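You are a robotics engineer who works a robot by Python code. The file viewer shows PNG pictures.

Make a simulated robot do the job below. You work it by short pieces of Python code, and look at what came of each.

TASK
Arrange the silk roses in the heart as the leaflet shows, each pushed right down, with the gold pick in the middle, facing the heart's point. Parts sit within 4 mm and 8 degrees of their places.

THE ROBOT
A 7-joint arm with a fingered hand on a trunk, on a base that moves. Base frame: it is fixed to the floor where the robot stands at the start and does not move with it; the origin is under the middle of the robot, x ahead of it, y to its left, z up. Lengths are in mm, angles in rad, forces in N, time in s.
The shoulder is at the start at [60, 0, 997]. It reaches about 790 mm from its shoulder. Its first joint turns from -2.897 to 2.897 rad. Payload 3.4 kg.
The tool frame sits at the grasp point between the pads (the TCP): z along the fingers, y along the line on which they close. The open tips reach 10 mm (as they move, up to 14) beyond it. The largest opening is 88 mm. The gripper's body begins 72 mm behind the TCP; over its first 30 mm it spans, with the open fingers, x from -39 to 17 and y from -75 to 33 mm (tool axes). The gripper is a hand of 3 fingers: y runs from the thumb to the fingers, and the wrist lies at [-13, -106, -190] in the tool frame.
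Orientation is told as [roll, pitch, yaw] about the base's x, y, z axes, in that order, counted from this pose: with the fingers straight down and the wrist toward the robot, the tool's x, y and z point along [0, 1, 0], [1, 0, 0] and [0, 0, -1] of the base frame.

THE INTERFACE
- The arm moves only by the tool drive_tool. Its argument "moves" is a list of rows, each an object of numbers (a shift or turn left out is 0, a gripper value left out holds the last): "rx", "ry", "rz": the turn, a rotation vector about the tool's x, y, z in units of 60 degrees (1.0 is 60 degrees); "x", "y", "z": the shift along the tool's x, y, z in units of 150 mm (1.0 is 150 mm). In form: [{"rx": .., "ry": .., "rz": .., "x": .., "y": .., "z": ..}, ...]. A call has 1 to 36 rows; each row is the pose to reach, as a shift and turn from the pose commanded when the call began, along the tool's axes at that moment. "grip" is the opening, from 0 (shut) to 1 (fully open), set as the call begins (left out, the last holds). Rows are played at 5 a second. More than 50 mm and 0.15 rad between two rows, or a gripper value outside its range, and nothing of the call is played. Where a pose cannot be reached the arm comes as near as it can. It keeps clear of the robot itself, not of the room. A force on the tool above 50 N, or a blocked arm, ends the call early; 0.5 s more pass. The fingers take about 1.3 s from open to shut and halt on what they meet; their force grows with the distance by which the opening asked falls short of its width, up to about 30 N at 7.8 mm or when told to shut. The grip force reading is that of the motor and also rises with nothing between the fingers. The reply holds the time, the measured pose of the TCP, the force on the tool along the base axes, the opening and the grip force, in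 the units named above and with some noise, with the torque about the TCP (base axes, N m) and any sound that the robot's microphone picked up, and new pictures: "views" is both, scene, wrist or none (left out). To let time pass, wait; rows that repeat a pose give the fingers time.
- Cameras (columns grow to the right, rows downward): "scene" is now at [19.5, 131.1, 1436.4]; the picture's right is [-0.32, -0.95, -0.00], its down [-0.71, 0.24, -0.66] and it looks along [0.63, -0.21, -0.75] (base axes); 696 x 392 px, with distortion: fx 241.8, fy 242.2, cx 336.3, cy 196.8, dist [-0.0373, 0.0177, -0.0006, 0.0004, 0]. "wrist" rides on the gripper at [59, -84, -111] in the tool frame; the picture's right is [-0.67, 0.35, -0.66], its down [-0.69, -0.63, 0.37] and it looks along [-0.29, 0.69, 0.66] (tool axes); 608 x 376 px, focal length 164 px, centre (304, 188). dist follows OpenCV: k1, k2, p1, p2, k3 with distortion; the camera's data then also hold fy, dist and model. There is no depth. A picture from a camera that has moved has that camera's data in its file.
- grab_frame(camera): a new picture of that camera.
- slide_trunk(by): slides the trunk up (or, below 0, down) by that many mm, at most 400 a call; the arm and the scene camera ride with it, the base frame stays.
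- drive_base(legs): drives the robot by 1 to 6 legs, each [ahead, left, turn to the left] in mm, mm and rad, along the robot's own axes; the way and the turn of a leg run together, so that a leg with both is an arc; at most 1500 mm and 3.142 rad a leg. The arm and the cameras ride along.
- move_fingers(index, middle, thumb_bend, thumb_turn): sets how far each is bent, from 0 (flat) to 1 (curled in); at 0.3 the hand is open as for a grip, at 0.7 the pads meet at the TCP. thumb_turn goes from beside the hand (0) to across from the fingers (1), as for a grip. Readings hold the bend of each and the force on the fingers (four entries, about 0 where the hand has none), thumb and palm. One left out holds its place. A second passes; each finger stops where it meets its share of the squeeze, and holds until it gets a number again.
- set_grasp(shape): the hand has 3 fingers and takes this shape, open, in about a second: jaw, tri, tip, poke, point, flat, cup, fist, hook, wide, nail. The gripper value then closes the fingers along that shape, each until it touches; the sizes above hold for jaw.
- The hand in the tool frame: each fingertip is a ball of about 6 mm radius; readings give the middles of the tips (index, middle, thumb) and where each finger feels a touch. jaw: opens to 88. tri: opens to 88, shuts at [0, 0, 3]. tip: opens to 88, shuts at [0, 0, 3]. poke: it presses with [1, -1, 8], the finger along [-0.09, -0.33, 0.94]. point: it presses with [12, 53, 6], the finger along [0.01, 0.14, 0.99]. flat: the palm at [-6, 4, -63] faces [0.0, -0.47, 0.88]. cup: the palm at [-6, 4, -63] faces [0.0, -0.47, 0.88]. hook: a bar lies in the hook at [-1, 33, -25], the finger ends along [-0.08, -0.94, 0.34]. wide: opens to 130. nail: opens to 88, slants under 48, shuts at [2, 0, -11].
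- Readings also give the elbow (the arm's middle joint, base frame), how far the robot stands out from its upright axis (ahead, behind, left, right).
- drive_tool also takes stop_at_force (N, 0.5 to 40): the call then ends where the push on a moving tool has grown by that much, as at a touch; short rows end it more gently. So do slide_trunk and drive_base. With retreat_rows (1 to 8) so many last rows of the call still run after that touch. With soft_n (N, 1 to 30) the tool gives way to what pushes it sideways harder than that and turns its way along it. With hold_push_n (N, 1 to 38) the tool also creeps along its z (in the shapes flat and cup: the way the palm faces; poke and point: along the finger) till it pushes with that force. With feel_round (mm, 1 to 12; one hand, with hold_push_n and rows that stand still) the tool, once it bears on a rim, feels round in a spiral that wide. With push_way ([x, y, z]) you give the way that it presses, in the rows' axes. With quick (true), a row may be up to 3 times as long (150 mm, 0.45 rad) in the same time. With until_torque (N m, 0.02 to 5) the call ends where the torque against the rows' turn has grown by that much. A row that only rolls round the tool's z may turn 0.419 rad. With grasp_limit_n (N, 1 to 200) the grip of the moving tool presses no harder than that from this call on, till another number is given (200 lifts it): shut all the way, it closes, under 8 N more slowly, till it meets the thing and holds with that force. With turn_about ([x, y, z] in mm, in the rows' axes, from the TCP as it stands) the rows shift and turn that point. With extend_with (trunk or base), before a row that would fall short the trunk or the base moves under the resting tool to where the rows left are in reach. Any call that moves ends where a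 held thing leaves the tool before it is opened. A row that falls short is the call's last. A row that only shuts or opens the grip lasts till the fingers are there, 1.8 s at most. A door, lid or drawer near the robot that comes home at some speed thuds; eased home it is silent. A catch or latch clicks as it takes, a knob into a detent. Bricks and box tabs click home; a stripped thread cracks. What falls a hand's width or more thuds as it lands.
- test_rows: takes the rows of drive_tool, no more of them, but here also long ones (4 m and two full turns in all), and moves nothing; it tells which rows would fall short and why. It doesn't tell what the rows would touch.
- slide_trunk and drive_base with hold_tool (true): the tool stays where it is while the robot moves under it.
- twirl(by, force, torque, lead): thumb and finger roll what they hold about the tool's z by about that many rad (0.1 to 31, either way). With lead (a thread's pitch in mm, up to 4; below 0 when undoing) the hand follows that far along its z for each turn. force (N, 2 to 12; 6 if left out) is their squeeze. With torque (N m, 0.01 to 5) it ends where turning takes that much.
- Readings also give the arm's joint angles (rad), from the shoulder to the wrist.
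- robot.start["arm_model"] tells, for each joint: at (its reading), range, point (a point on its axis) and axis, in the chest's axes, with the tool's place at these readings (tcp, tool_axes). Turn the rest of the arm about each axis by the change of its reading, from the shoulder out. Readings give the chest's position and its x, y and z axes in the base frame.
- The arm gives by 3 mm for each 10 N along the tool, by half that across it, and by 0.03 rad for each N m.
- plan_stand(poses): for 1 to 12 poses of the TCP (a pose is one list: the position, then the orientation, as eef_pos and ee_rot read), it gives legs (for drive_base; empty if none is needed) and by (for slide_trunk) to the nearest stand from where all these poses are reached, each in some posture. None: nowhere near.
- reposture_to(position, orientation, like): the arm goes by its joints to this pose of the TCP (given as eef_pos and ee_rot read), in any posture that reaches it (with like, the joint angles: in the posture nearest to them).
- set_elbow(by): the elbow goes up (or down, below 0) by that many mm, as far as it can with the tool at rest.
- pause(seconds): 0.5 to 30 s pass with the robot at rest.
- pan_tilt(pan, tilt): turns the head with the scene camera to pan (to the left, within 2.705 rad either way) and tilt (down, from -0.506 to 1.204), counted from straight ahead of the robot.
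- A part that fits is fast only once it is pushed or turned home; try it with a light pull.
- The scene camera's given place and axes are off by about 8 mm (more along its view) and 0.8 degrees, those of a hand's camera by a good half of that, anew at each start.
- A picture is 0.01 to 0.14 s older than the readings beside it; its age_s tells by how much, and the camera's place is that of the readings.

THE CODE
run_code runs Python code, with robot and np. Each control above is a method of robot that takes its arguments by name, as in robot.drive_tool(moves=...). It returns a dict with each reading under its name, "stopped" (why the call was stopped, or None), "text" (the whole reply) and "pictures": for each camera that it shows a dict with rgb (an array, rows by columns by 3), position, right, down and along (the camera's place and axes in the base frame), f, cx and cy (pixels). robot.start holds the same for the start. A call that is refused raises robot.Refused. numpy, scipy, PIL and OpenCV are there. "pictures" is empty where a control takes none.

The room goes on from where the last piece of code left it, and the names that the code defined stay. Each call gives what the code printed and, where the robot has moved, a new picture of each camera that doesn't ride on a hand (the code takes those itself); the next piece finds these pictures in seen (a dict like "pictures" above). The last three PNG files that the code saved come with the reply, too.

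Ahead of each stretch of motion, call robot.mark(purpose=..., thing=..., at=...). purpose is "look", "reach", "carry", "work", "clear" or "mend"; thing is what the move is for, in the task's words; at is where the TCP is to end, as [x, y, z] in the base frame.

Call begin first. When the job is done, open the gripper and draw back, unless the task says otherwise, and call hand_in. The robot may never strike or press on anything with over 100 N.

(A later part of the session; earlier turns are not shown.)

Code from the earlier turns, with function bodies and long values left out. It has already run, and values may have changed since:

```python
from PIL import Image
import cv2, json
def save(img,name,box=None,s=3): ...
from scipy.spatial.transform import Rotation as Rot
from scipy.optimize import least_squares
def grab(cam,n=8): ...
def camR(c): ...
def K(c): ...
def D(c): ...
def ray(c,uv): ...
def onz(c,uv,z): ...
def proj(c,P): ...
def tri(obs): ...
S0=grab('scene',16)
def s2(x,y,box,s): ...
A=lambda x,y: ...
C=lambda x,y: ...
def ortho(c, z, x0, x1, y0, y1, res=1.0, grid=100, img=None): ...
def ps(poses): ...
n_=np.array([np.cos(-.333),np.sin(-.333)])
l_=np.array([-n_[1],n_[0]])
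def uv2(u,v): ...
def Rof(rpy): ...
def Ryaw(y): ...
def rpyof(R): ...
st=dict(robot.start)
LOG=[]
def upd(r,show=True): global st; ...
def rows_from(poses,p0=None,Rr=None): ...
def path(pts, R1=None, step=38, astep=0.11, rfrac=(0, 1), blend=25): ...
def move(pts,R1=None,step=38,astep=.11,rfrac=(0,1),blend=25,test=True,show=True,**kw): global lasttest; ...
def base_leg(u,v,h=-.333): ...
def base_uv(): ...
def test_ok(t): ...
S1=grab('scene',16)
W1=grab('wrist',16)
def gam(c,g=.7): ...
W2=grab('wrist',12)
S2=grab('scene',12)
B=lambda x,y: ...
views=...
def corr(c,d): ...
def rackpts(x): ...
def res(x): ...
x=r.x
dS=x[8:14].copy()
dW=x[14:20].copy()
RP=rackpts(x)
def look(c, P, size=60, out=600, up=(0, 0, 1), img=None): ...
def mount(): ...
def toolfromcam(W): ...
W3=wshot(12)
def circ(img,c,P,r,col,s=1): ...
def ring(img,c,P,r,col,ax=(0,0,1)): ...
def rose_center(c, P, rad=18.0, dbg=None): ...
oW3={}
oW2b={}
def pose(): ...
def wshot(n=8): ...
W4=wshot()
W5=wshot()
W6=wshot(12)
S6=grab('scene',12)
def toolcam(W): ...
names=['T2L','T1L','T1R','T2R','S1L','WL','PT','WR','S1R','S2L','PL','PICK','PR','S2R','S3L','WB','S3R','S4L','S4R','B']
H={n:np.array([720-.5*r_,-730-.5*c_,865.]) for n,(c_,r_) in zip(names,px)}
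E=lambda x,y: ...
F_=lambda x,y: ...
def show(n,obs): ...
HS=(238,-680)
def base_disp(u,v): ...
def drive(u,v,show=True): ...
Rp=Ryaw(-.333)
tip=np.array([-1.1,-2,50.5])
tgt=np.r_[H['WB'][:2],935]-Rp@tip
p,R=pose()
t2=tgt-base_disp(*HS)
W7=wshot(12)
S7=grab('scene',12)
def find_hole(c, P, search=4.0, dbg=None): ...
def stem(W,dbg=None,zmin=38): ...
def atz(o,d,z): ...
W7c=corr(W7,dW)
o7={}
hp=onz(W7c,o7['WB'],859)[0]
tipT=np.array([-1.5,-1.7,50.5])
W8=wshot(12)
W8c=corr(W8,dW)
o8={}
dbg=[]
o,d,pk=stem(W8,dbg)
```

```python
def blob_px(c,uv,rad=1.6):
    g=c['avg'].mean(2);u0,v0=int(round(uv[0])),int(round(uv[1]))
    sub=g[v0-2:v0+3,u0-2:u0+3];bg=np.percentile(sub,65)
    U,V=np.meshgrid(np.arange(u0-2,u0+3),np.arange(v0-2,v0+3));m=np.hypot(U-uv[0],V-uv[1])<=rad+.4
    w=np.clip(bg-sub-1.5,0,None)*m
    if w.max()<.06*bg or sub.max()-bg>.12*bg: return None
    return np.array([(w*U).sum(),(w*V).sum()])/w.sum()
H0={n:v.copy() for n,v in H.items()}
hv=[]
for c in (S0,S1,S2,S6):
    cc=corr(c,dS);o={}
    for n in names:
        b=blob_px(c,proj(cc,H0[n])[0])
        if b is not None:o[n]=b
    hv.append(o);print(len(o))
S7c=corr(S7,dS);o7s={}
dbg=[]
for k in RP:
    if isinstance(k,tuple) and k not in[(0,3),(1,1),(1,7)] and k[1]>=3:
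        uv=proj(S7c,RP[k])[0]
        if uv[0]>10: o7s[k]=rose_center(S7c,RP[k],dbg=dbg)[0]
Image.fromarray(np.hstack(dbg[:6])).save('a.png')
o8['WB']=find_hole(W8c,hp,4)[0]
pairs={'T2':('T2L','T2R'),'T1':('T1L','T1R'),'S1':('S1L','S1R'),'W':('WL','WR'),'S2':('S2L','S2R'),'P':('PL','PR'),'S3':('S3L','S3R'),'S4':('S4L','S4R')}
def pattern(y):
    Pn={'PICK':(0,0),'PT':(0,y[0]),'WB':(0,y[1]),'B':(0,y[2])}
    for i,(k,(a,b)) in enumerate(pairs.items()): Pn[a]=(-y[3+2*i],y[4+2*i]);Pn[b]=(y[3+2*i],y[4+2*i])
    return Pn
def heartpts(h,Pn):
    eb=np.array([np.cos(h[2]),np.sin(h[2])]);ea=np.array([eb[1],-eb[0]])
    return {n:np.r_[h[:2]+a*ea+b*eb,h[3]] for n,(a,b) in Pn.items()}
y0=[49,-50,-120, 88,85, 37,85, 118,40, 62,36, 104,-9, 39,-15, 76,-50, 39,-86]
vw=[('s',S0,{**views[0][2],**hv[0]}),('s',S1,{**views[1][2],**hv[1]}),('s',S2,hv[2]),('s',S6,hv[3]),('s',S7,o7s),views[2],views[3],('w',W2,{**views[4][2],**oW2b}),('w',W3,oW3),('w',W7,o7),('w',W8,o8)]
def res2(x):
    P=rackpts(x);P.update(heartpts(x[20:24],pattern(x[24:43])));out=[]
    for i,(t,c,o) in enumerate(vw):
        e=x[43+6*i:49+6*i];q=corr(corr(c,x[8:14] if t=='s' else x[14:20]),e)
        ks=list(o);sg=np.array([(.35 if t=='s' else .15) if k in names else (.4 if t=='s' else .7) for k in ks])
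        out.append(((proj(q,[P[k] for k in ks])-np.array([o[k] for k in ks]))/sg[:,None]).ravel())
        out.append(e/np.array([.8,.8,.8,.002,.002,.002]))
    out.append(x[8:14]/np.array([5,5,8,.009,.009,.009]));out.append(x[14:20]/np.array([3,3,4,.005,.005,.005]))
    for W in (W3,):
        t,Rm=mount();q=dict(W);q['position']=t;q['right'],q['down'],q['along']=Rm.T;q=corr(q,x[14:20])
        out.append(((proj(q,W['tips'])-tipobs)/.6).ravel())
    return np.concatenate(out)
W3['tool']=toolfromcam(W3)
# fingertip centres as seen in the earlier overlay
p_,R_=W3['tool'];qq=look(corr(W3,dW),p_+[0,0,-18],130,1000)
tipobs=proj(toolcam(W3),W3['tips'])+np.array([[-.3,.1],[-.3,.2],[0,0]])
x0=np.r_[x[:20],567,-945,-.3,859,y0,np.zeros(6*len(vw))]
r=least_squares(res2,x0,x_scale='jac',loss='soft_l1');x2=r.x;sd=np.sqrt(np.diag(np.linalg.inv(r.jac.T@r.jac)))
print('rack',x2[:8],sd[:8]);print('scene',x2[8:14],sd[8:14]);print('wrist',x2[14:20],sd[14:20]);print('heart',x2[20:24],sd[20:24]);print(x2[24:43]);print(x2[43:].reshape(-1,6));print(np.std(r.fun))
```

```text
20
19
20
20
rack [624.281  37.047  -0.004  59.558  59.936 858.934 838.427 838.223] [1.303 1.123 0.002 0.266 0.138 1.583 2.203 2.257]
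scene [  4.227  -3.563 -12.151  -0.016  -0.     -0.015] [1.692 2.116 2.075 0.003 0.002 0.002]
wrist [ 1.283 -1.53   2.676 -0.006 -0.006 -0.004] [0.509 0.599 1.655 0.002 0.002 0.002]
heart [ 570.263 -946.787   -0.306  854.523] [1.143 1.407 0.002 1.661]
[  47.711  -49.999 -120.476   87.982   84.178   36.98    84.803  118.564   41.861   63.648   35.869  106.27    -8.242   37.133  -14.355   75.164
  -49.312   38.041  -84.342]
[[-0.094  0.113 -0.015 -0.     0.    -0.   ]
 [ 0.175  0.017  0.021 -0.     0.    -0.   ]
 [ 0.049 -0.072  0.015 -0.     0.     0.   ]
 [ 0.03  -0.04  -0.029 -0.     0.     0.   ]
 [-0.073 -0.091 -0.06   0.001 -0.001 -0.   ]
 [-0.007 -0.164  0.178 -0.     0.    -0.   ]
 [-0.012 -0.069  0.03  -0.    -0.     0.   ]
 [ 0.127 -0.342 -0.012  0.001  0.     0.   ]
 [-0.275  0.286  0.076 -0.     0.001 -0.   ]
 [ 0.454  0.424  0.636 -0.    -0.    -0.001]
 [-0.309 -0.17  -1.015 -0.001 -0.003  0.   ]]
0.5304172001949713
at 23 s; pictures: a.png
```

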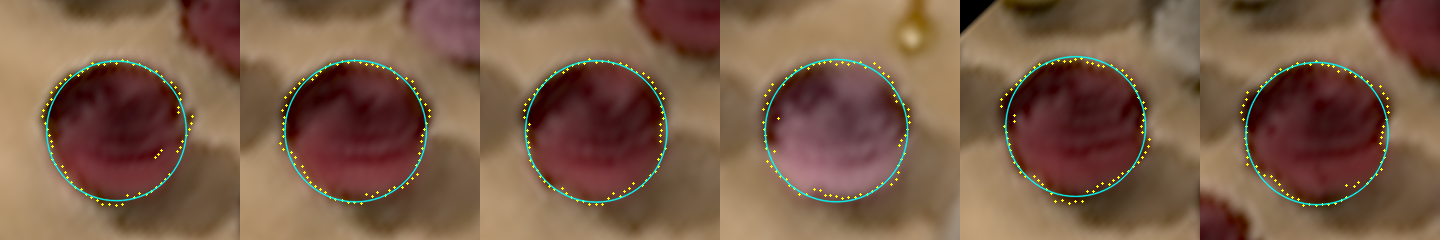

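```python
dS=x2[8:14].copy();dW=x2[14:20].copy();RP=rackpts(x2);PN=pattern(x2[24:43]);HP=x2[20:24].copy();H=heartpts(HP,PN)
def heart_pose(W,guess_search=4.5,skip=(),verbose=True):
    # camera pose refined on the hole pattern; returns the tool pose consistent with H
    c=corr(W,dW);obs={}
    for n in names:
        if n in skip: continue
        uv=proj(c,H[n])[0]
        if not(8<uv[0]<600 and 8<uv[1]<368): continue
        r=find_hole(c,H[n],guess_search)
        if r and r[2]: obs[n]=r[0]
    ks=list(obs)
    def f(e):
        q=corr(c,e);o=[e/np.array([1.,1.,1.,.002,.002,.002])]
        if ks:o.append(((proj(q,[H[k] for k in ks])-np.array([obs[k] for k in ks]))/.2).ravel())
        return np.concatenate(o)
    r=least_squares(f,np.zeros(6),x_scale=[1,1,1,.002,.002,.002],loss='soft_l1');q=corr(c,r.x);tc=toolcam(W)
    R=camR(q)@camR(tc).T;p=q['position']-R@tc['position']
    if verbose: print('holes',ks,'adj',r.x[:3],'rms',np.std(r.fun[6:])*.2 if ks else None)
    return p,R,q,obs
p,R,q,obs=heart_pose(W8);print(p,rpyof(R))
print('hole in tool',R.T@(H['WB']-p),R.T@(onz(q,o8['WB'],HP[3])[0]-p))
for W in (W6,W7,W8):
    o,d,pk=stem(W);print(atz(o,d,48),atz(o,d,50.5),atz(o,d,53))
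# rack hole seen after the lift
c=corr(W6,dW);p6,R6=toolfromcam(W6);r=find_hole(c,np.r_[RP[(0,3)][:2],838.4],4);print('rack hole in tool',R6.T@(onz(c,r[0],838.4)[0]-p6))
dbg=[]
for W in (W4,W5,W6,W7):
    tc=toolcam(W);uv,rad=rose_center(tc,[-1.5,-2,3.6],dbg=dbg);print(atz(tc['position'],ray(tc,uv)[0],3.6),rad)
Image.fromarray(np.hstack(dbg)).save('a.png')
```

```text
holes ['T2L', 'T1L', 'S1L', 'WL', 'PT', 'S2L', 'PL', 'PICK', 'S3L', 'S3R', 'S4L', 'S4R', 'B'] adj [-0.476 -0.13  -1.053] rms 0.1347083716428305
[ 524.362 -930.871  919.622] [ 0.001 -0.002 -0.333]
hole in tool [-1.489 -1.53  65.094] [-1.592 -1.446 65.094]
[-0.316 -3.188 48.   ] [-1.238 -1.958 50.5  ] [-2.161 -0.727 53.   ]
[-0.631 -2.896 48.   ] [-1.559 -1.661 50.5  ] [-2.486 -0.426 53.   ]
[-0.851 -2.584 48.   ] [-1.782 -1.344 50.5  ] [-2.713 -0.104 53.   ]
rack hole in tool [-1.936 -2.207 98.928]
[-1.752  0.671  3.6  ] 18.098041121047867
[-2.514  1.716  3.6  ] 17.35541177886469
[-1.995  0.676  3.6  ] 17.84231437670994
[-3.03   1.458  3.6  ] 17.647929851348515
at 23 s; pictures: a.png
```

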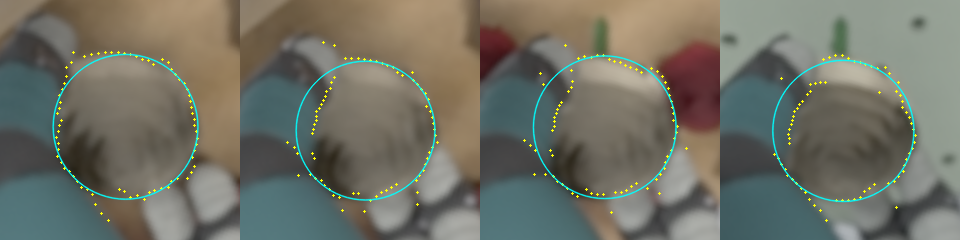

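```python
robot.mark(purpose='work',thing='white rose',at=[524.4,-930.9,878.5])
def down(d,n,dx=0,dy=0,hold=0,**kw):
    rows=[dict(x=dx*min(1,2*k/n)/150,y=dy*min(1,2*k/n)/150,z=d*k/n/150) for k in range(1,n+1)]
    return upd(robot.drive_tool(moves=rows+[rows[-1]]*hold,**kw))
down(24,6,stop_at_force=4)
W9=wshot(8);p,R,q,obs=heart_pose(W9);print(p,rpyof(R),R.T@(H['WB']-p))
Image.fromarray(gam(look(toolcam(W9),[-1,-2,30],80,600,up=(0,0,-1)))).save('a.png')
```

```text
t 25.0 pos [524.7, -930.1, 897.6] rot [-0.001, 0.001, -0.333] F [0.0, -0.3, -0.8] M [-0.02, 0.0, -0.01] w 30.1 ff 7.3 stop None
  > touch: [[2.7, 14.8, 3.0], [-7.5, 14.7, 2.8], [0.0, -19.4, 2.4]]
  > joints allow a turn about the tool's z of: [2.269, -1.571]
holes ['T2L', 'T1L', 'S1L', 'WL', 'PT', 'S2L', 'PL', 'S3L', 'S4L', 'S4R', 'B'] adj [ 0.59  -0.447  0.648] rms 0.1639573607334114
[ 524.406 -930.211  896.09 ] [-0.001 -0.    -0.331] [-1.997 -1.246 41.569]
at 25 s; pictures: scene, a.png
```

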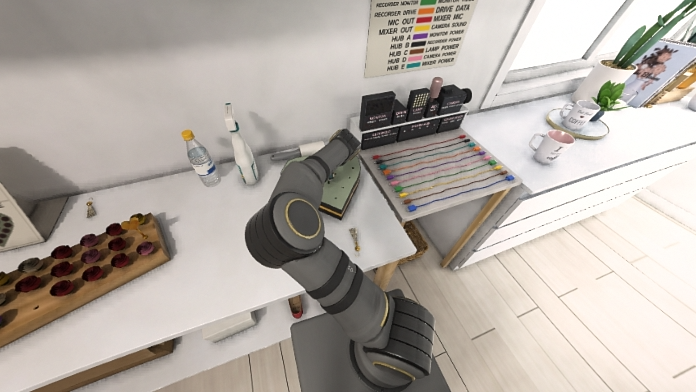

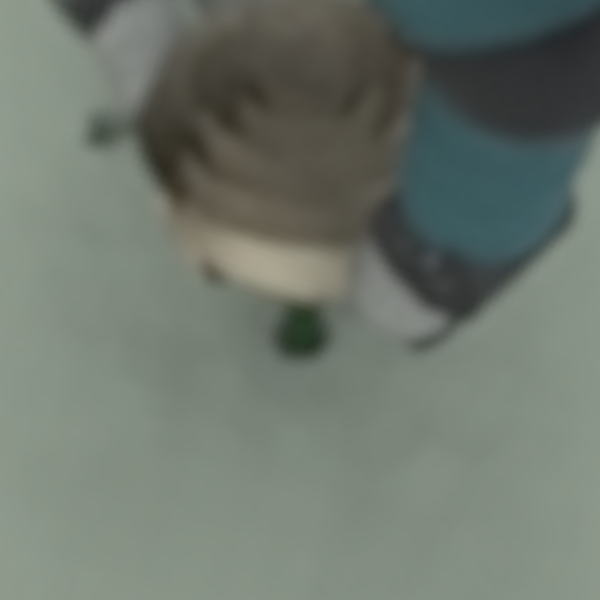

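```python
down(22,8,stop_at_force=6)
print(st['text'])
W10=wshot(8);p,R,q,obs=heart_pose(W10);print(p,rpyof(R),R.T@(H['WB']-p))
Image.fromarray(np.hstack([gam(look(toolcam(W),[-1,-2,10],80,600,up=(0,0,-1))) for W in (W9,W10)])).save('a.png')
```

```text
t 27.7 pos [524.4, -930.5, 876.4] rot [-0.003, -0.001, -0.333] F [0.7, 0.2, 3.0] M [-0.03, -0.02, 0.02] w 28.3 ff 10.0 stop stopped in row 8: the force on the tool changed by as much as was asked; the commanded pose now lies on the row's line, as far along as the tool got
  > touch: [[3.8, 15.0, 1.9], [-7.0, 15.5, 3.8], [0.8, -20.5, 1.0]]
  > joints allow a turn about the tool's z of: [2.269, -1.571]
  > stopped in row 8: the force on the tool changed by as much as was asked; the commanded pose now lies on the row's line, as far along as the tool got
time_s: 27.7
eef_pos: [524.4, -930.5, 876.4]
ee_rot: [-0.003, -0.001, -0.333]
contact_force: [0.7, 0.2, 3.0]
moment: [-0.03, -0.02, 0.02]
grip_width: 28.3
finger_force: 10.0
shape: jaw
bend: [0.59, 0.6, 0.55, 1.0]
finger forces: [5.6, 5.7, 0.0, 0.0, 9.3, 0.0]
fingertips: [[5.3, 18.0, 2.7], [-8.8, 18.3, 3.4], [1.3, -24.8, 2.9]]
touch: [[3.8, 15.0, 1.9], [-7.0, 15.5, 3.8], [0.8, -20.5, 1.0]]
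joint angles: [2.253, -0.874, 1.831, 1.826, 1.515, 0.791, -1.066]
elbow: [250.6, -658.3, 1161.6]
joints allow a turn about the tool's z of: [2.269, -1.571]
trunk travel left (down, up): [-470.0, 120.0]
robot x, y, heading: [2.5, -720.4, -0.341]
stands out: [613.0, 262.0, 262.0, 261.0]
chest position: [2.4, -719.4, 997.5]
chest axes: [[0.9417, -0.3363, 0.0002], [0.3363, 0.9417, -0.0008], [0.0001, 0.0008, 1.0]]
head pan, tilt: [-0.323, 0.85]
stopped in row 8: the force on the tool changed by as much as was asked; the commanded pose now lies on the row's line, as far along as the tool got
holes ['T2L', 'T1L', 'S1L', 'WL', 'PT', 'S2L', 'PL', 'S3L', 'S4L', 'S4R', 'B'] adj [-0.056 -0.846  0.063] rms 0.21303456578955238
[ 524.577 -930.584  876.78 ] [ 0.     0.    -0.334] [-1.746 -1.502 22.257]
at 28 s; pictures: scene, a.png
```

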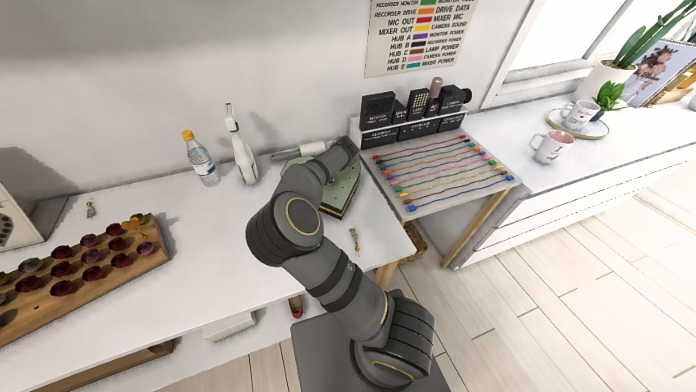

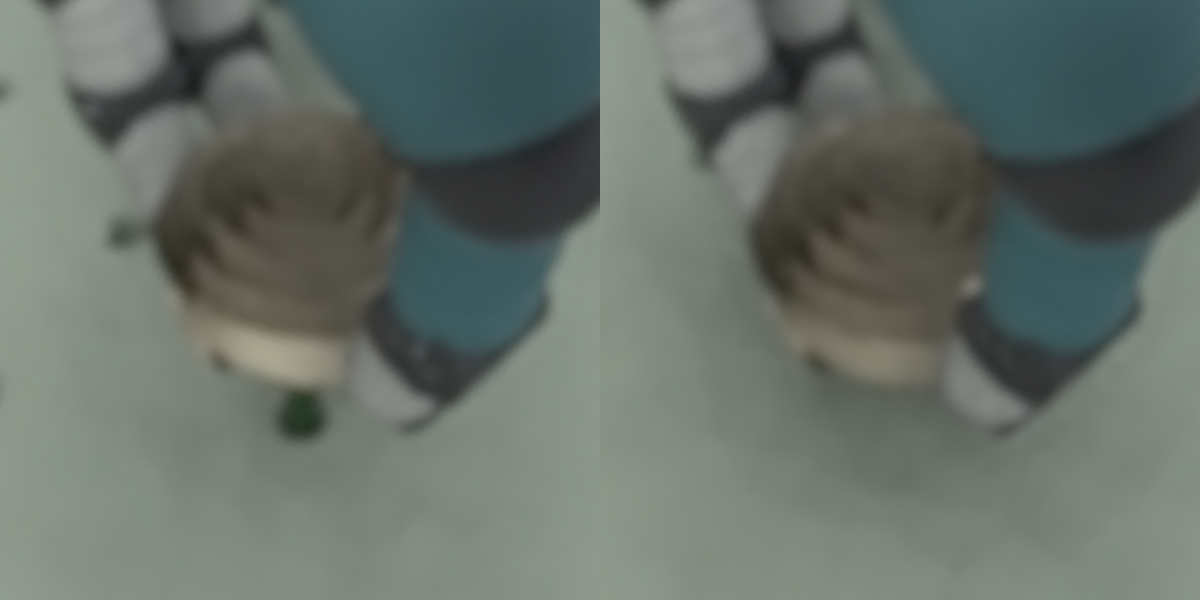

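```python
down(3.5,3,hold=2)
W11=wshot(8);p,R,q,obs=heart_pose(W11);print(p,rpyof(R),R.T@(H['WB']-p),st['fingertips'],st['finger forces'])
Image.fromarray(np.hstack([gam(look(toolcam(W),[-1,-2,10],80,600,up=(0,0,-1))) for W in (W10,W11)])).save('a.png')
def head_shift(Wa,Wb):
    a=look(toolcam(Wa),[-1,-2,5],50,250,up=(0,0,-1))['avg'].mean(2).astype(np.float32);b=look(toolcam(Wb),[-1,-2,5],50,250,up=(0,0,-1))['avg'].mean(2).astype(np.float32)
    t=a[60:170,60:160];m=cv2.matchTemplate(b,t,cv2.TM_CCOEFF_NORMED);i=np.unravel_index(m.argmax(),m.shape);return (np.array([i[1]-60,i[0]-60]))/5.,m.max()
print(head_shift(W8,W9),head_shift(W9,W10),head_shift(W9,W11))
```

```text
t 28.8 pos [523.3, -930.8, 875.1] rot [-0.001, -0.007, -0.334] F [2.5, 0.7, 7.2] M [-0.02, 0.01, 0.03] w 28.7 ff 9.6 stop None
  > mean force: [1.25, 0.68, 7.04]
  > touch: [[3.9, 14.6, 2.7], [-6.5, 15.1, 2.6], [-0.2, -18.8, 2.0]]
  > joints allow a turn about the tool's z of: [2.269, -1.571]
holes ['T2L', 'T1L', 'S1L', 'WL', 'PT', 'S2L', 'PL', 'S3L', 'S4L', 'S4R', 'B'] adj [ 1.197 -0.26   0.779] rms 0.19026477107223935
[ 524.219 -930.781  876.087] [ 0.    -0.001 -0.334] [-1.446 -1.263 21.563] [[5.3, 18.0, 2.7], [-8.8, 18.3, 3.4], [0.4, -23.0, 2.0]] [5.9, 5.8, 0.0, 0.1, 9.3, 0.0]
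(array([0.2, 0.2]), np.float32(0.99578875)) (array([-0.2,  0.8]), np.float32(0.95273083)) (array([-0.4,  0.4]), np.float32(0.94462866))
at 29 s; pictures: scene, a.png
```

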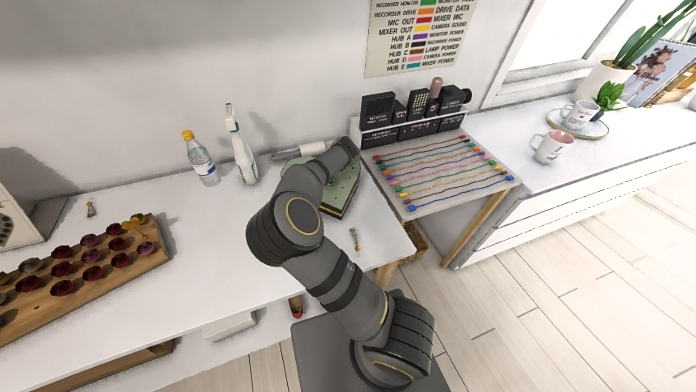

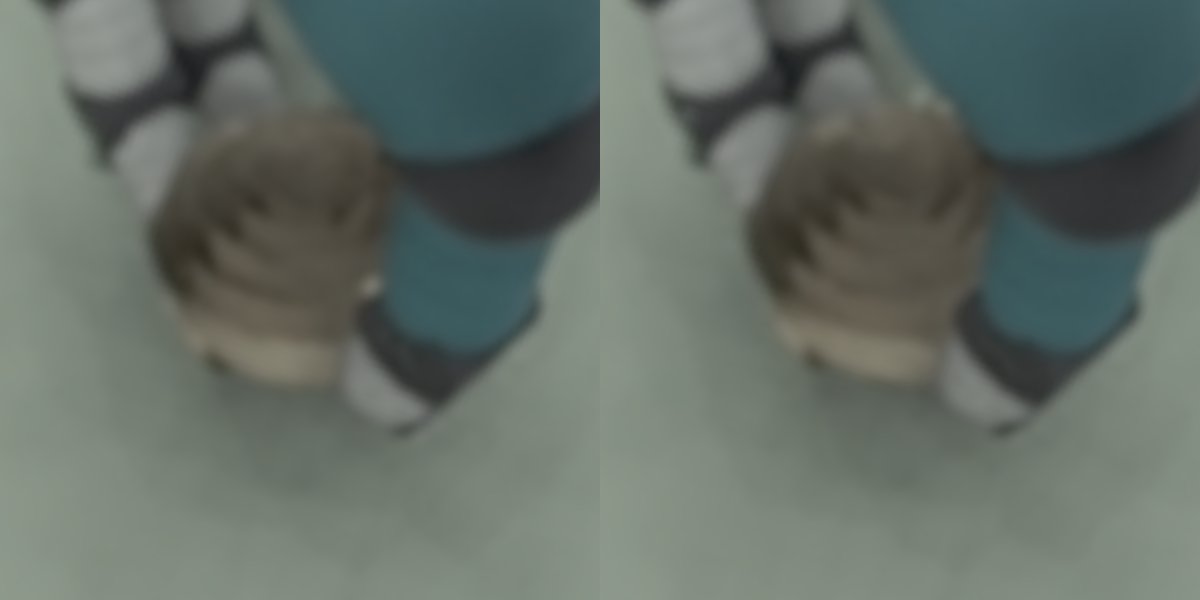

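```python
down(-6.5,3,hold=3)
W12=wshot(8);p,R,q,obs=heart_pose(W12);print(p,rpyof(R),R.T@(H['WB']-p),st['fingertips'],st['finger forces'])
Image.fromarray(np.hstack([gam(look(toolcam(W),[-1,-2,10],80,600,up=(0,0,-1))) for W in (W11,W12)])).save('a.png')
print(head_shift(W9,W12))
```

```text
t 30.1 pos [525.1, -929.6, 878.4] rot [-0.002, -0.001, -0.332] F [0.4, 0.6, -0.1] M [-0.04, -0.02, 0.03] w 28.3 ff 7.1 stop None
  > mean force: [-0.13, 0.23, -0.12]
  > touch: [[3.4, 15.2, 2.6], [-7.5, 14.8, 2.3], [0.0, -20.3, 2.9]]
  > joints allow a turn about the tool's z of: [2.269, -1.571]
holes ['T2L', 'T1L', 'S1L', 'WL', 'PT', 'S2L', 'PL', 'S3L', 'S4L', 'S4R', 'B'] adj [0.211 0.093 1.061] rms 0.21545403711791333
[ 524.483 -930.904  878.601] [ 0.001  0.002 -0.333] [-1.424 -1.486 24.079] [[5.3, 18.0, 2.7], [-8.8, 18.3, 3.4], [0.1, -23.5, 3.5]] [3.6, 4.8, 0.0, 0.0, 7.0, 0.0]
(array([0.4, 0.6]), np.float32(0.9770797))
at 30 s; pictures: scene, a.png
```

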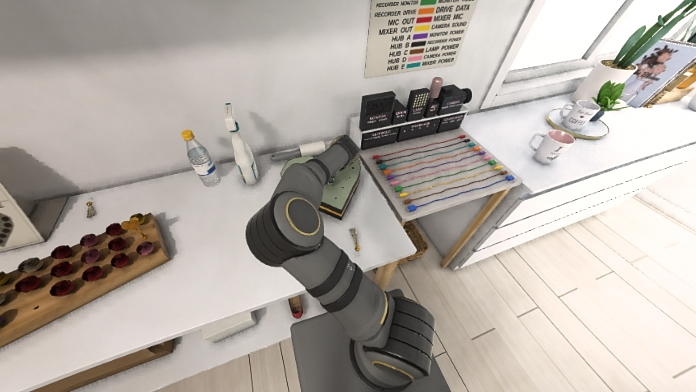

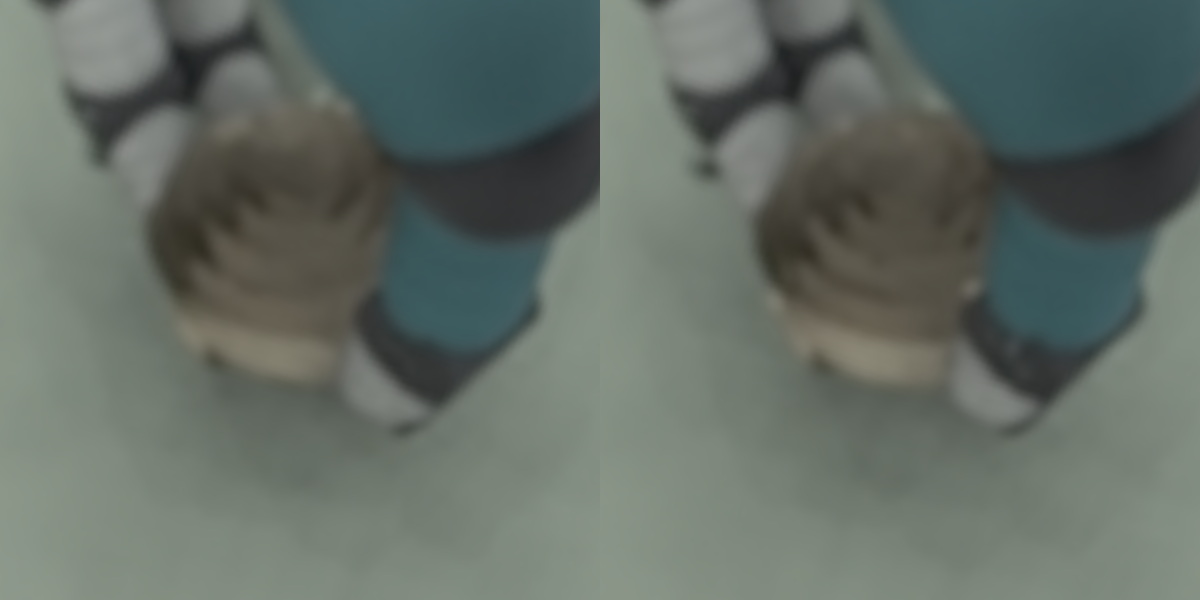

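```python
down(-3.5,2,hold=3)
W13=wshot(8);p,R,q,obs=heart_pose(W13);print(p,rpyof(R),R.T@(H['WB']-p),st['fingertips'],st['finger forces'])
Image.fromarray(np.hstack([gam(look(toolcam(W),[-1,-2,10],80,600,up=(0,0,-1))) for W in (W12,W13)])).save('a.png')
print(head_shift(W9,W13))
```

```text
t 31.2 pos [526.1, -930.9, 881.9] rot [-0.002, -0.001, -0.332] F [-0.5, -0.5, 0.0] M [0.0, -0.01, -0.02] w 28.3 ff 6.5 stop None
  > mean force: [0.21, 0.22, -0.34]
  > touch: [[3.6, 15.2, 2.8], [-8.3, 14.7, 3.4], [0.3, -20.5, 2.2]]
  > joints allow a turn about the tool's z of: [2.269, -1.396]
holes ['T2L', 'T1L', 'S1L', 'WL', 'PT', 'S2L', 'PL', 'S3L', 'S4L', 'S4R', 'B'] adj [0.34  0.258 1.002] rms 0.1834364750282308
[ 524.177 -930.615  881.993] [ 0.001 -0.001 -0.333] [-1.614 -1.162 27.468] [[5.3, 18.0, 2.7], [-8.8, 18.3, 3.4], [0.1, -23.5, 3.5]] [3.6, 4.6, 0.0, 0.0, 7.1, 0.0]
(array([0.4, 0.6]), np.float32(0.9836245))
at 31 s; pictures: scene, a.png
```

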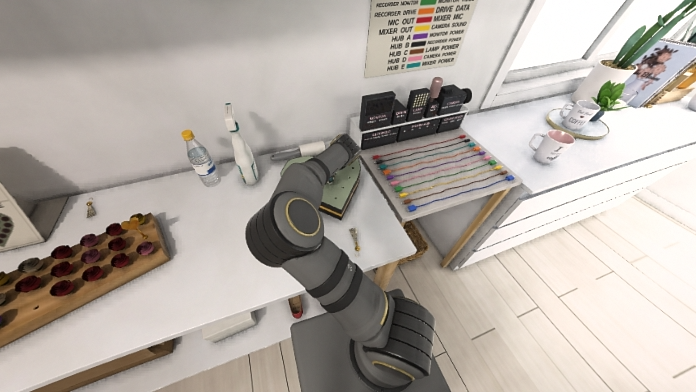

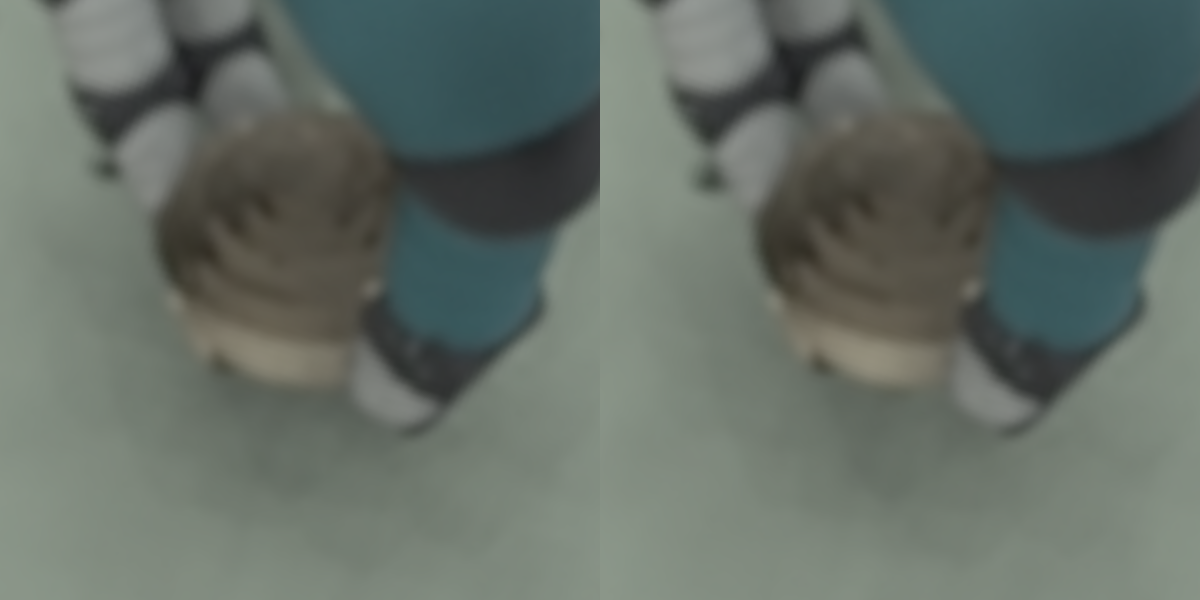

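```python
down(16,8,hold=3,grip=0,grasp_limit_n=24,stop_at_force=22)
W14=wshot(8);p,R,q,obs=heart_pose(W14);print(p,rpyof(R),R.T@(H['WB']-p),st['fingertips'],st['finger forces'])
Image.fromarray(np.hstack([gam(look(toolcam(W),[-1,-2,10],80,600,up=(0,0,-1))) for W in (W13,W14)])).save('a.png')
print(head_shift(W9,W14))
```

```text
t 33.6 pos [524.0, -929.8, 875.3] rot [0.0, -0.008, -0.335] F [0.6, 0.6, 19.4] M [0.03, 0.04, 0.01] w 25.2 ff 24.3 stop None
  > mean force: [-0.46, 0.86, 19.41]
  > touch: [[3.8, 15.6, 2.9], [-8.0, 13.5, 3.2], [0.4, -20.2, 2.5]]
  > joints allow a turn about the tool's z of: [2.269, -1.571]
holes ['T2L', 'T1L', 'S1L', 'WL', 'PT', 'S2L', 'PL', 'S3L', 'S4L', 'S4R', 'B'] adj [1.109 0.671 0.452] rms 0.21821510676456832
[ 524.81  -931.097  874.754] [-0.001 -0.007 -0.334] [-1.318 -2.026 20.22 ] [[5.1, 17.3, 3.4], [-8.7, 17.2, 2.7], [1.3, -23.4, 2.1]] [16.1, 12.5, 0.0, 0.0, 25.5, 0.0]
(array([ 0. , -0.6]), np.float32(0.9583883))
at 34 s; pictures: scene, a.png
```

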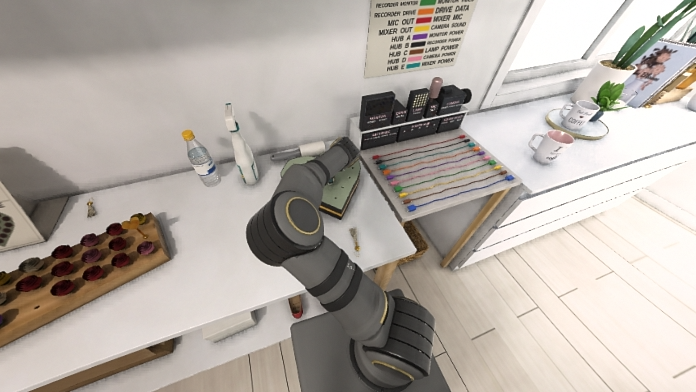

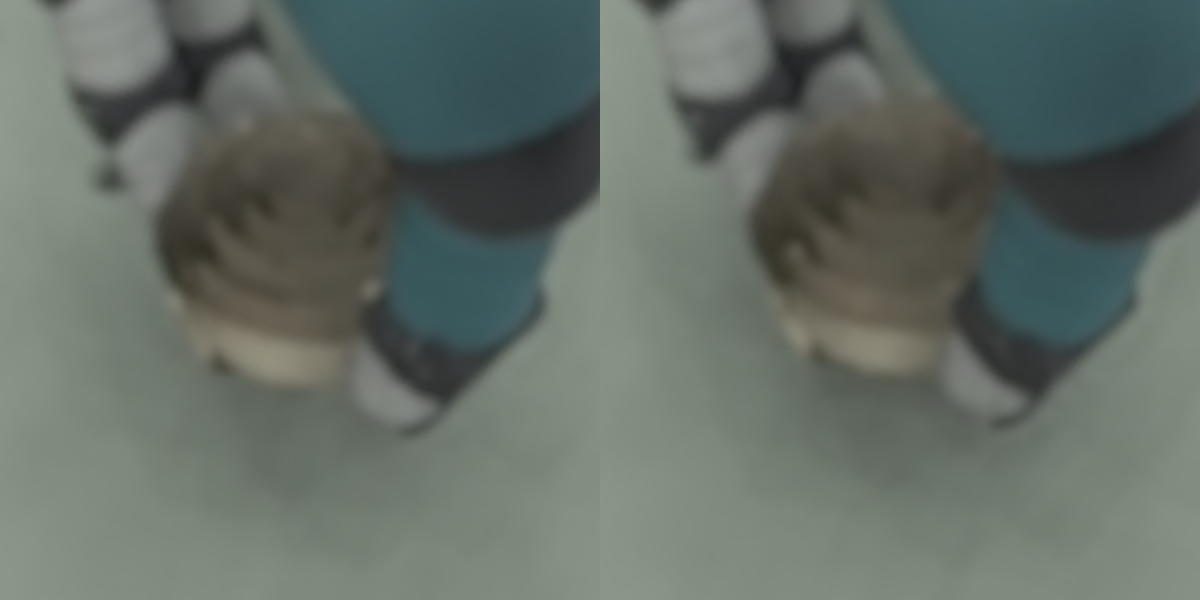

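```python
down(-15,5,hold=3)
W15=wshot(8);p,R,q,obs=heart_pose(W15);print(p,rpyof(R),R.T@(H['WB']-p),st['fingertips'],st['finger forces'])
print(head_shift(W9,W15))
```

```text
t 35.3 pos [524.9, -930.3, 880.7] rot [-0.002, -0.002, -0.333] F [-0.8, -0.2, 0.1] M [-0.02, -0.03, -0.01] w 24.8 ff 17.2 stop None
  > mean force: [-0.17, 0.07, 0.13]
  > touch: [[3.0, 14.5, 2.4], [-8.4, 14.8, 3.5], [0.7, -20.1, 2.8]]
  > joints allow a turn about the tool's z of: [2.269, -1.396]
holes ['T2L', 'T1L', 'S1L', 'WL', 'PT', 'S2L', 'PL', 'S3L', 'S4L', 'S4R', 'B'] adj [ 1.25  -0.865  0.126] rms 0.18322872569662366
[ 524.877 -930.739  881.515] [-0.    -0.001 -0.333] [-1.687 -1.873 26.99 ] [[5.1, 17.3, 3.4], [-9.9, 17.3, 3.4], [0.7, -23.0, 3.0]] [10.6, 7.3, 0.0, 0.0, 16.3, 0.0]
(array([0.2, 0.2]), np.float32(0.9869492))
at 35 s; pictures: scene
```

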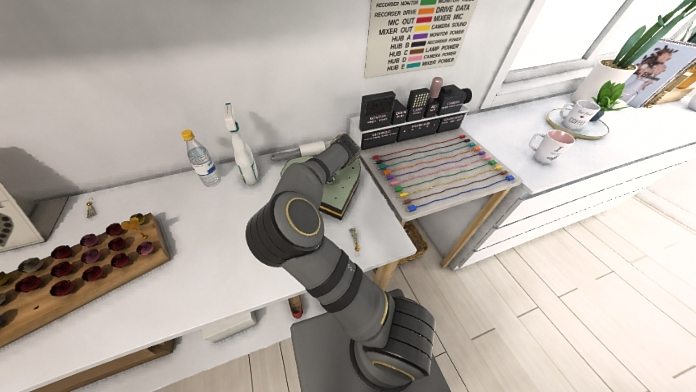

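```python
cs=[corr(S1,dS),corr(S7,dS),corr(W7,dW),corr(W1,dW),corr(W8,dW),corr(S0,dS)]
cb=np.r_[uv2(925,-470),0]
ims=[]
for c in cs:
    q=look(c,cb+[0,0,940],420,460);im=gam(q,1.2)
    for z,r_ in ((808,40),(900,40),(1000,20),(1080,20)): ring(im,q,cb+[0,0,z],r_,(255,0,0))
    ims.append(im)
Image.fromarray(np.vstack([np.hstack(ims[:3]),np.hstack(ims[3:])])).save('a.png')
```

```text
at 35 s; pictures: a.png
```

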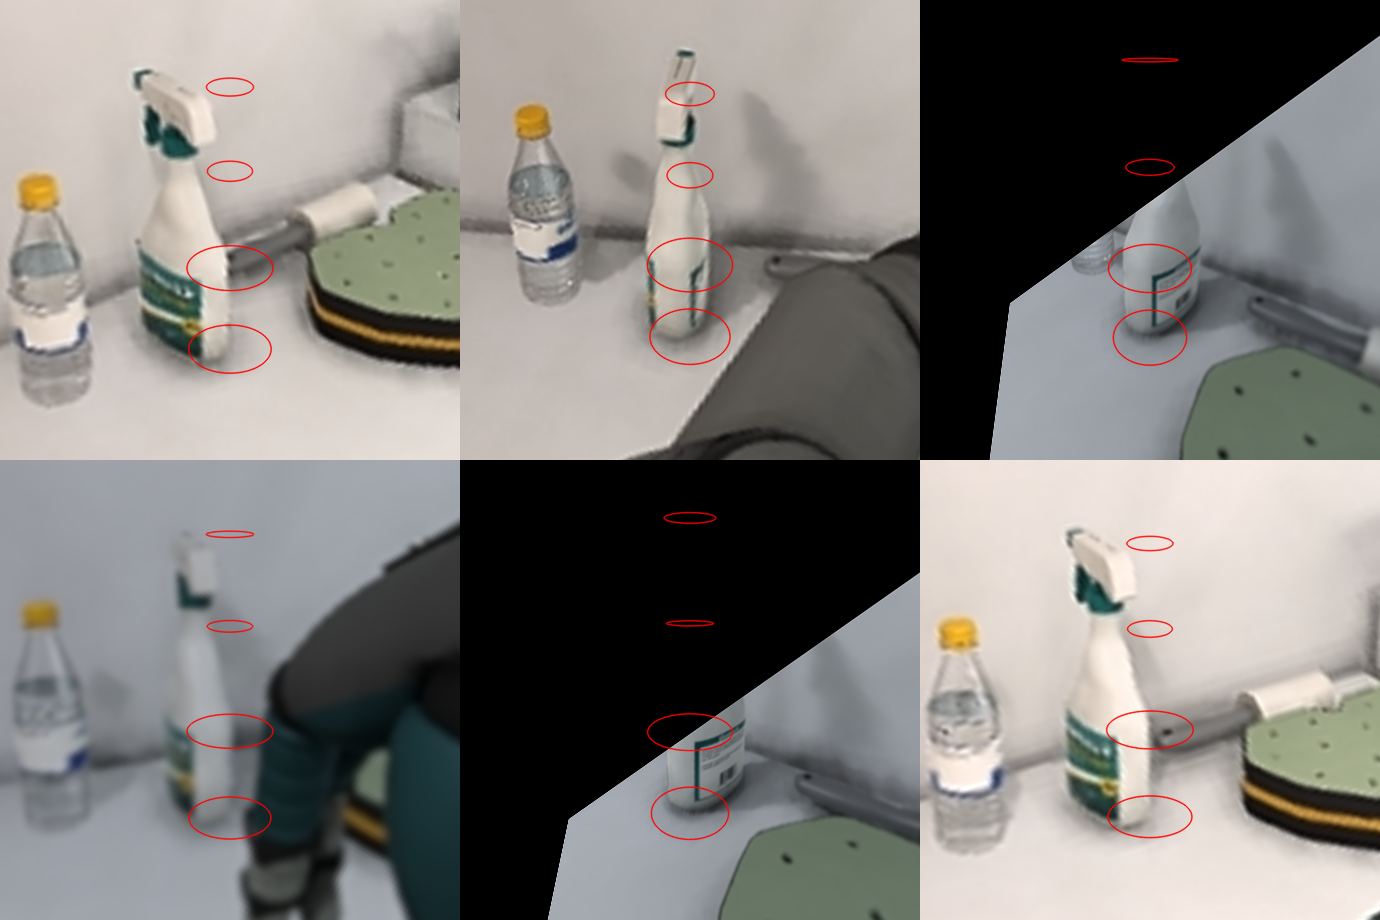

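```python
def touv(P): return np.array([P[0]*n_[0]+P[1]*n_[1],P[0]*l_[0]+P[1]*l_[1]])
OPEN=.5; RU=232
def both_pose(W):
    # mean of the two noisy readings of the tool pose
    p,R=W['tool'];p2=np.array(st['eef_pos']);R2=Rof(st['ee_rot'])
    return (p+p2)/2,R@Rot.from_rotvec(Rot.from_matrix(R.T@R2).as_rotvec()/2).as_matrix()
def moveP(pR,pts,R1,step=38,astep=.11,rfrac=(0,1),blend=25,pre=0,post=0,show=True,**kw):
    global pose
    old=pose;pose=lambda:pR
    try: rows=rows_from(path(pts,R1,step,astep,rfrac,blend))
    finally: pose=old
    rows=[{}]*pre+rows+[rows[-1]]*post
    t=robot.test_rows(moves=rows)
    if not test_ok(t): raise RuntimeError('test_rows: '+t['text'])
    return upd(robot.drive_tool(moves=rows,**kw),show)
RIN=np.array([-2.0,0.0,3.0])   # where the head's centre is wanted in the tool frame
def upd(r,show=True):
    global st
    st=r; LOG.append({k:v for k,v in r.items() if k!='pictures'})
    if show:
        ex=[ln for ln in r['text'].split('\n') if not any(ln.startswith(k) for k in ('time_s','eef_pos','ee_rot','contact_force','moment','grip_width','finger_force','shape','bend','finger forces','fingertips','joint angles','elbow','trunk travel','robot x','stands out','chest','head pan','joints allow','stopped in'))]
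        print('t',r['time_s'],'pos',r['eef_pos'],'F',r['contact_force'],'w',r['grip_width'],'ff',r['finger_force'],'stop',(r['stopped'] or '')[:60],ex)
    return r
def leave_and_go(pR,k,yaw,thing,lat=130,zhover=948,prev='rose',P=None,rin=None,opening=None):
    # let go, rise, set the arm for the next one and drive to the rack
    p,R=pR;Rg=Ryaw(yaw);P=RP[k] if P is None else P;G=P-Rg@(RIN if rin is None else rin)
    u,v=touv(G);bs=(RU,max(v-lat,-560));disp=base_disp(*bs)
    t2=np.r_[G[:2],zhover]-disp
    ut=touv(t2)[0]
    if max(ut,u)>826: t2[:2]-=(max(ut,u)-826)*n_
    robot.mark(purpose='clear',thing=prev,at=t2.tolist())
    moveP(pR,[np.r_[p[:2],max(zhover,p[2]+70)],t2],Rg,blend=38,rfrac=(.2,1),pre=2,grip=OPEN if opening is None else opening)
    robot.mark(purpose='reach',thing=thing,at=G.tolist())
    drive(*bs)
    if st['stopped']: raise RuntimeError(st['stopped'])
robot.mark(purpose='work',thing='white rose',at=[524.6,-930.7,877])
down(7,3,grip=0,grasp_limit_n=12)
W=wshot(4);p,R,q,obs=heart_pose(W);print(p)
placed={'WB':'white'};taken=[(0,3)]
leave_and_go((p,R),(1,2),-.55,'white rose',prev='white rose')
W=wshot(8);print(st['joint angles'],st['elbow'])
save(gam(W),'a.png',None,2)
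```

```text
t 36.5 pos [523.3, -930.3, 877.5] F [0.5, -0.2, 2.2] w 26.2 ff 11.9 stop  ['touch: [[3.4, 15.2, 3.4], [-7.8, 14.2, 3.4], [-0.2, -20.2, 3.1]]']
holes ['T2L', 'T1L', 'S1L', 'WL', 'PT', 'S2L', 'PL', 'S3L', 'S4L', 'S4R', 'B'] adj [-0.249 -0.517  1.312] rms 0.2109829400704193
[ 524.511 -930.264  876.532]
t 40.1 pos [461.7, -740.6, 948.1] F [0.4, 0.5, -0.2] w 42.9 ff 0.1 stop  []
t 44.0 pos [688.3, -72.5, 946.5] F [-0.4, -0.3, -0.6] w 42.9 ff 0.0 stop  []
[1.323, -1.11, 1.269, 2.131, 1.159, 0.925, -0.222] [335.7, 151.0, 1121.5]
at 44 s; pictures: scene, a.png
```

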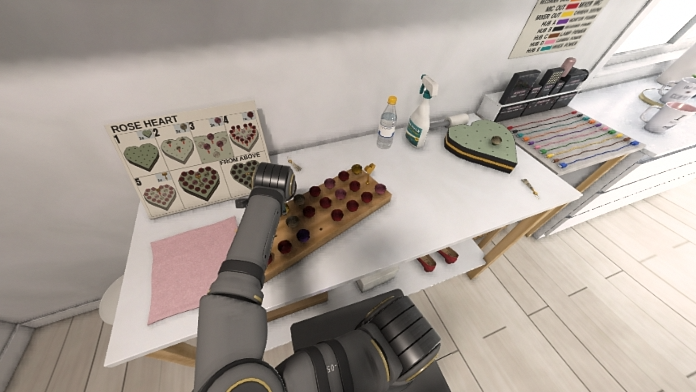

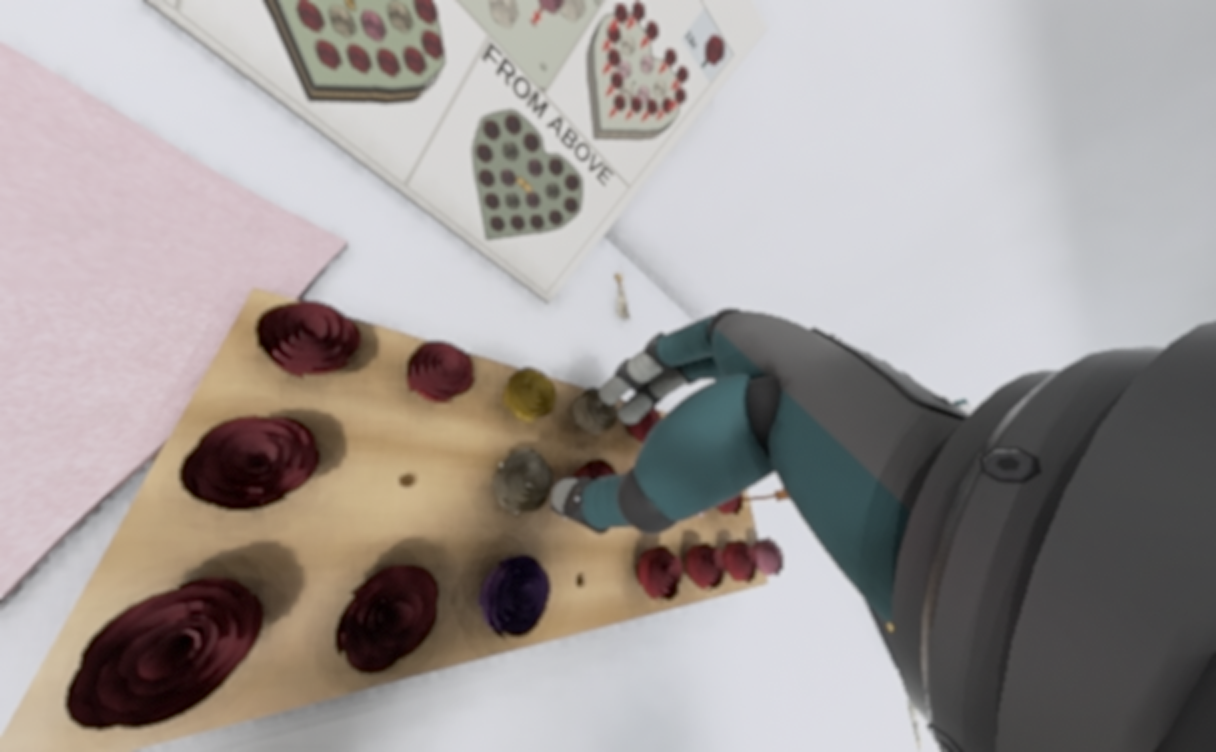

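```python
ZR=x2[6];ZH=x2[5]
def find_hole_w(c,P,search=4.0):
    res_=.25;h=12
    o=ortho(c,P[2],P[0]-h,P[0]+h-1e-6,P[1]-h,P[1]+h-1e-6,res_,0,c['avg'].astype(np.float32))
    g=o.mean(2);xs=P[0]+h-res_*np.arange(g.shape[0]);ys=P[1]+h-res_*np.arange(g.shape[1]);X,Y=np.meshgrid(xs,ys,indexing='ij')
    dog=cv2.GaussianBlur(g,(0,0),4/res_)-cv2.GaussianBlur(g,(0,0),1/res_);dog[np.hypot(X-P[0],Y-P[1])>search]=-99
    i=np.unravel_index(dog.argmax(),g.shape);cx,cy=X[i],Y[i]
    for it in range(3):
        r=np.hypot(X-cx,Y-cy);ringm=(r>5)&(r<7);bg=np.median(g[ringm])
        if bg<1: return None
        w=np.clip((bg-g)/bg,0,None)*(r<5);pk=w.max();w=np.clip(w-.3*pk,0,None)
        if w.sum()<=0: return None
        cx,cy=(w*X).sum()/w.sum(),(w*Y).sum()/w.sum()
    rm=np.median(o[ringm],axis=0);ok=pk>.2 and np.percentile(np.abs(g[ringm]-bg),92)<.15*bg and rm[0]>rm[1]+5 and rm[1]>rm[2]+8 and np.hypot(cx-P[0],cy-P[1])<search+.5
    return proj(c,[cx,cy,P[2]])[0],pk,ok
def hand_hidden(W,uv):
    # rough outline of the hand in the wrist picture
    poly=np.array([(296,200),(325,168),(365,150),(608,150),(608,376),(440,376),(385,240),(335,268),(290,270),(272,255),(276,235),(314,228),(318,214)],np.float32)
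    return cv2.pointPolygonTest(poly,(float(uv[0]),float(uv[1])),True)
def rack_pose(W,target=None,verbose=True,dbg=None):
    p0,R0_=both_pose(W);tc=toolcam(W);c=dict(W);c['position']=p0+R0_@tc['position'];c['right'],c['down'],c['along']=(R0_@camR(tc)).T
    obs=[];tobs=None
    for k in RP:
        if not isinstance(k,tuple) or k==(1,7): continue
        if k in taken or k==(1,1):
            P=np.r_[RP[k][:2],ZR];uv=proj(c,P)[0]
            if not(10<uv[0]<598 and 10<uv[1]<366) or hand_hidden(W,uv)>-3 or np.linalg.norm(P-c['position'])>330: continue
            r=find_hole_w(c,P,4.5)
            if r and r[2]: obs.append((k,P,r[0],.25))
        else:
            P=RP[k];uv=proj(c,P)[0];L=np.linalg.norm(P-c['position'])
            if k!=target and (not(45<uv[0]<560 and 40<uv[1]<335) or hand_hidden(W,uv)>-18*164/L or L>300): continue
            uv,rad=rose_center(c,P,dbg=dbg)
            if k==target: tobs=uv
            obs.append((k,P,uv,1.0))
    def f(e):
        q=corr(c,e);return np.concatenate([e/np.array([.7,.7,.7,.0015,.0015,.0015])]+[(proj(q,P)[0]-uv)/s for k,P,uv,s in obs])
    r=least_squares(f,np.zeros(6),x_scale=[1,1,1,.002,.002,.002],loss='soft_l1');q=corr(c,r.x)
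    R=camR(q)@camR(tc).T;p=q['position']-R@tc['position']
    if verbose: print('rack fit',[(k,np.round(proj(q,P)[0]-uv,1).tolist()) for k,P,uv,s in obs],'adj',p-p0)
    T=None if tobs is None else onz(q,tobs,ZH)[0]
    return p,R,q,T
dbg=[];p,R,q,T=rack_pose(W,(1,2),dbg=dbg);print(p,rpyof(R),T-RP[(1,2)])
Image.fromarray(np.hstack(dbg[:6])).save('a.png')
```

```text
rack fit [((0, 0), [0.3, -1.1]), ((0, 1), [-1.5, -0.3]), ((0, 2), [-0.4, 0.5]), ((0, 3), [0.1, -0.1]), ((0, 4), [0.2, 0.7]), ((1, 0), [-0.5, 1.0]), ((1, 1), [0.4, -0.0]), ((1, 2), [-0.5, 0.4]), ((2, 0), [-1.3, 0.7]), ((2, 1), [-1.2, 0.4]), ((2, 2), [-0.6, 0.4])] adj [ 0.154 -0.884 -0.049]
[688.502 -74.167 946.216] [-0.001 -0.002 -0.546] [ 0.567 -0.633  0.   ]
at 44 s; pictures: a.png
```

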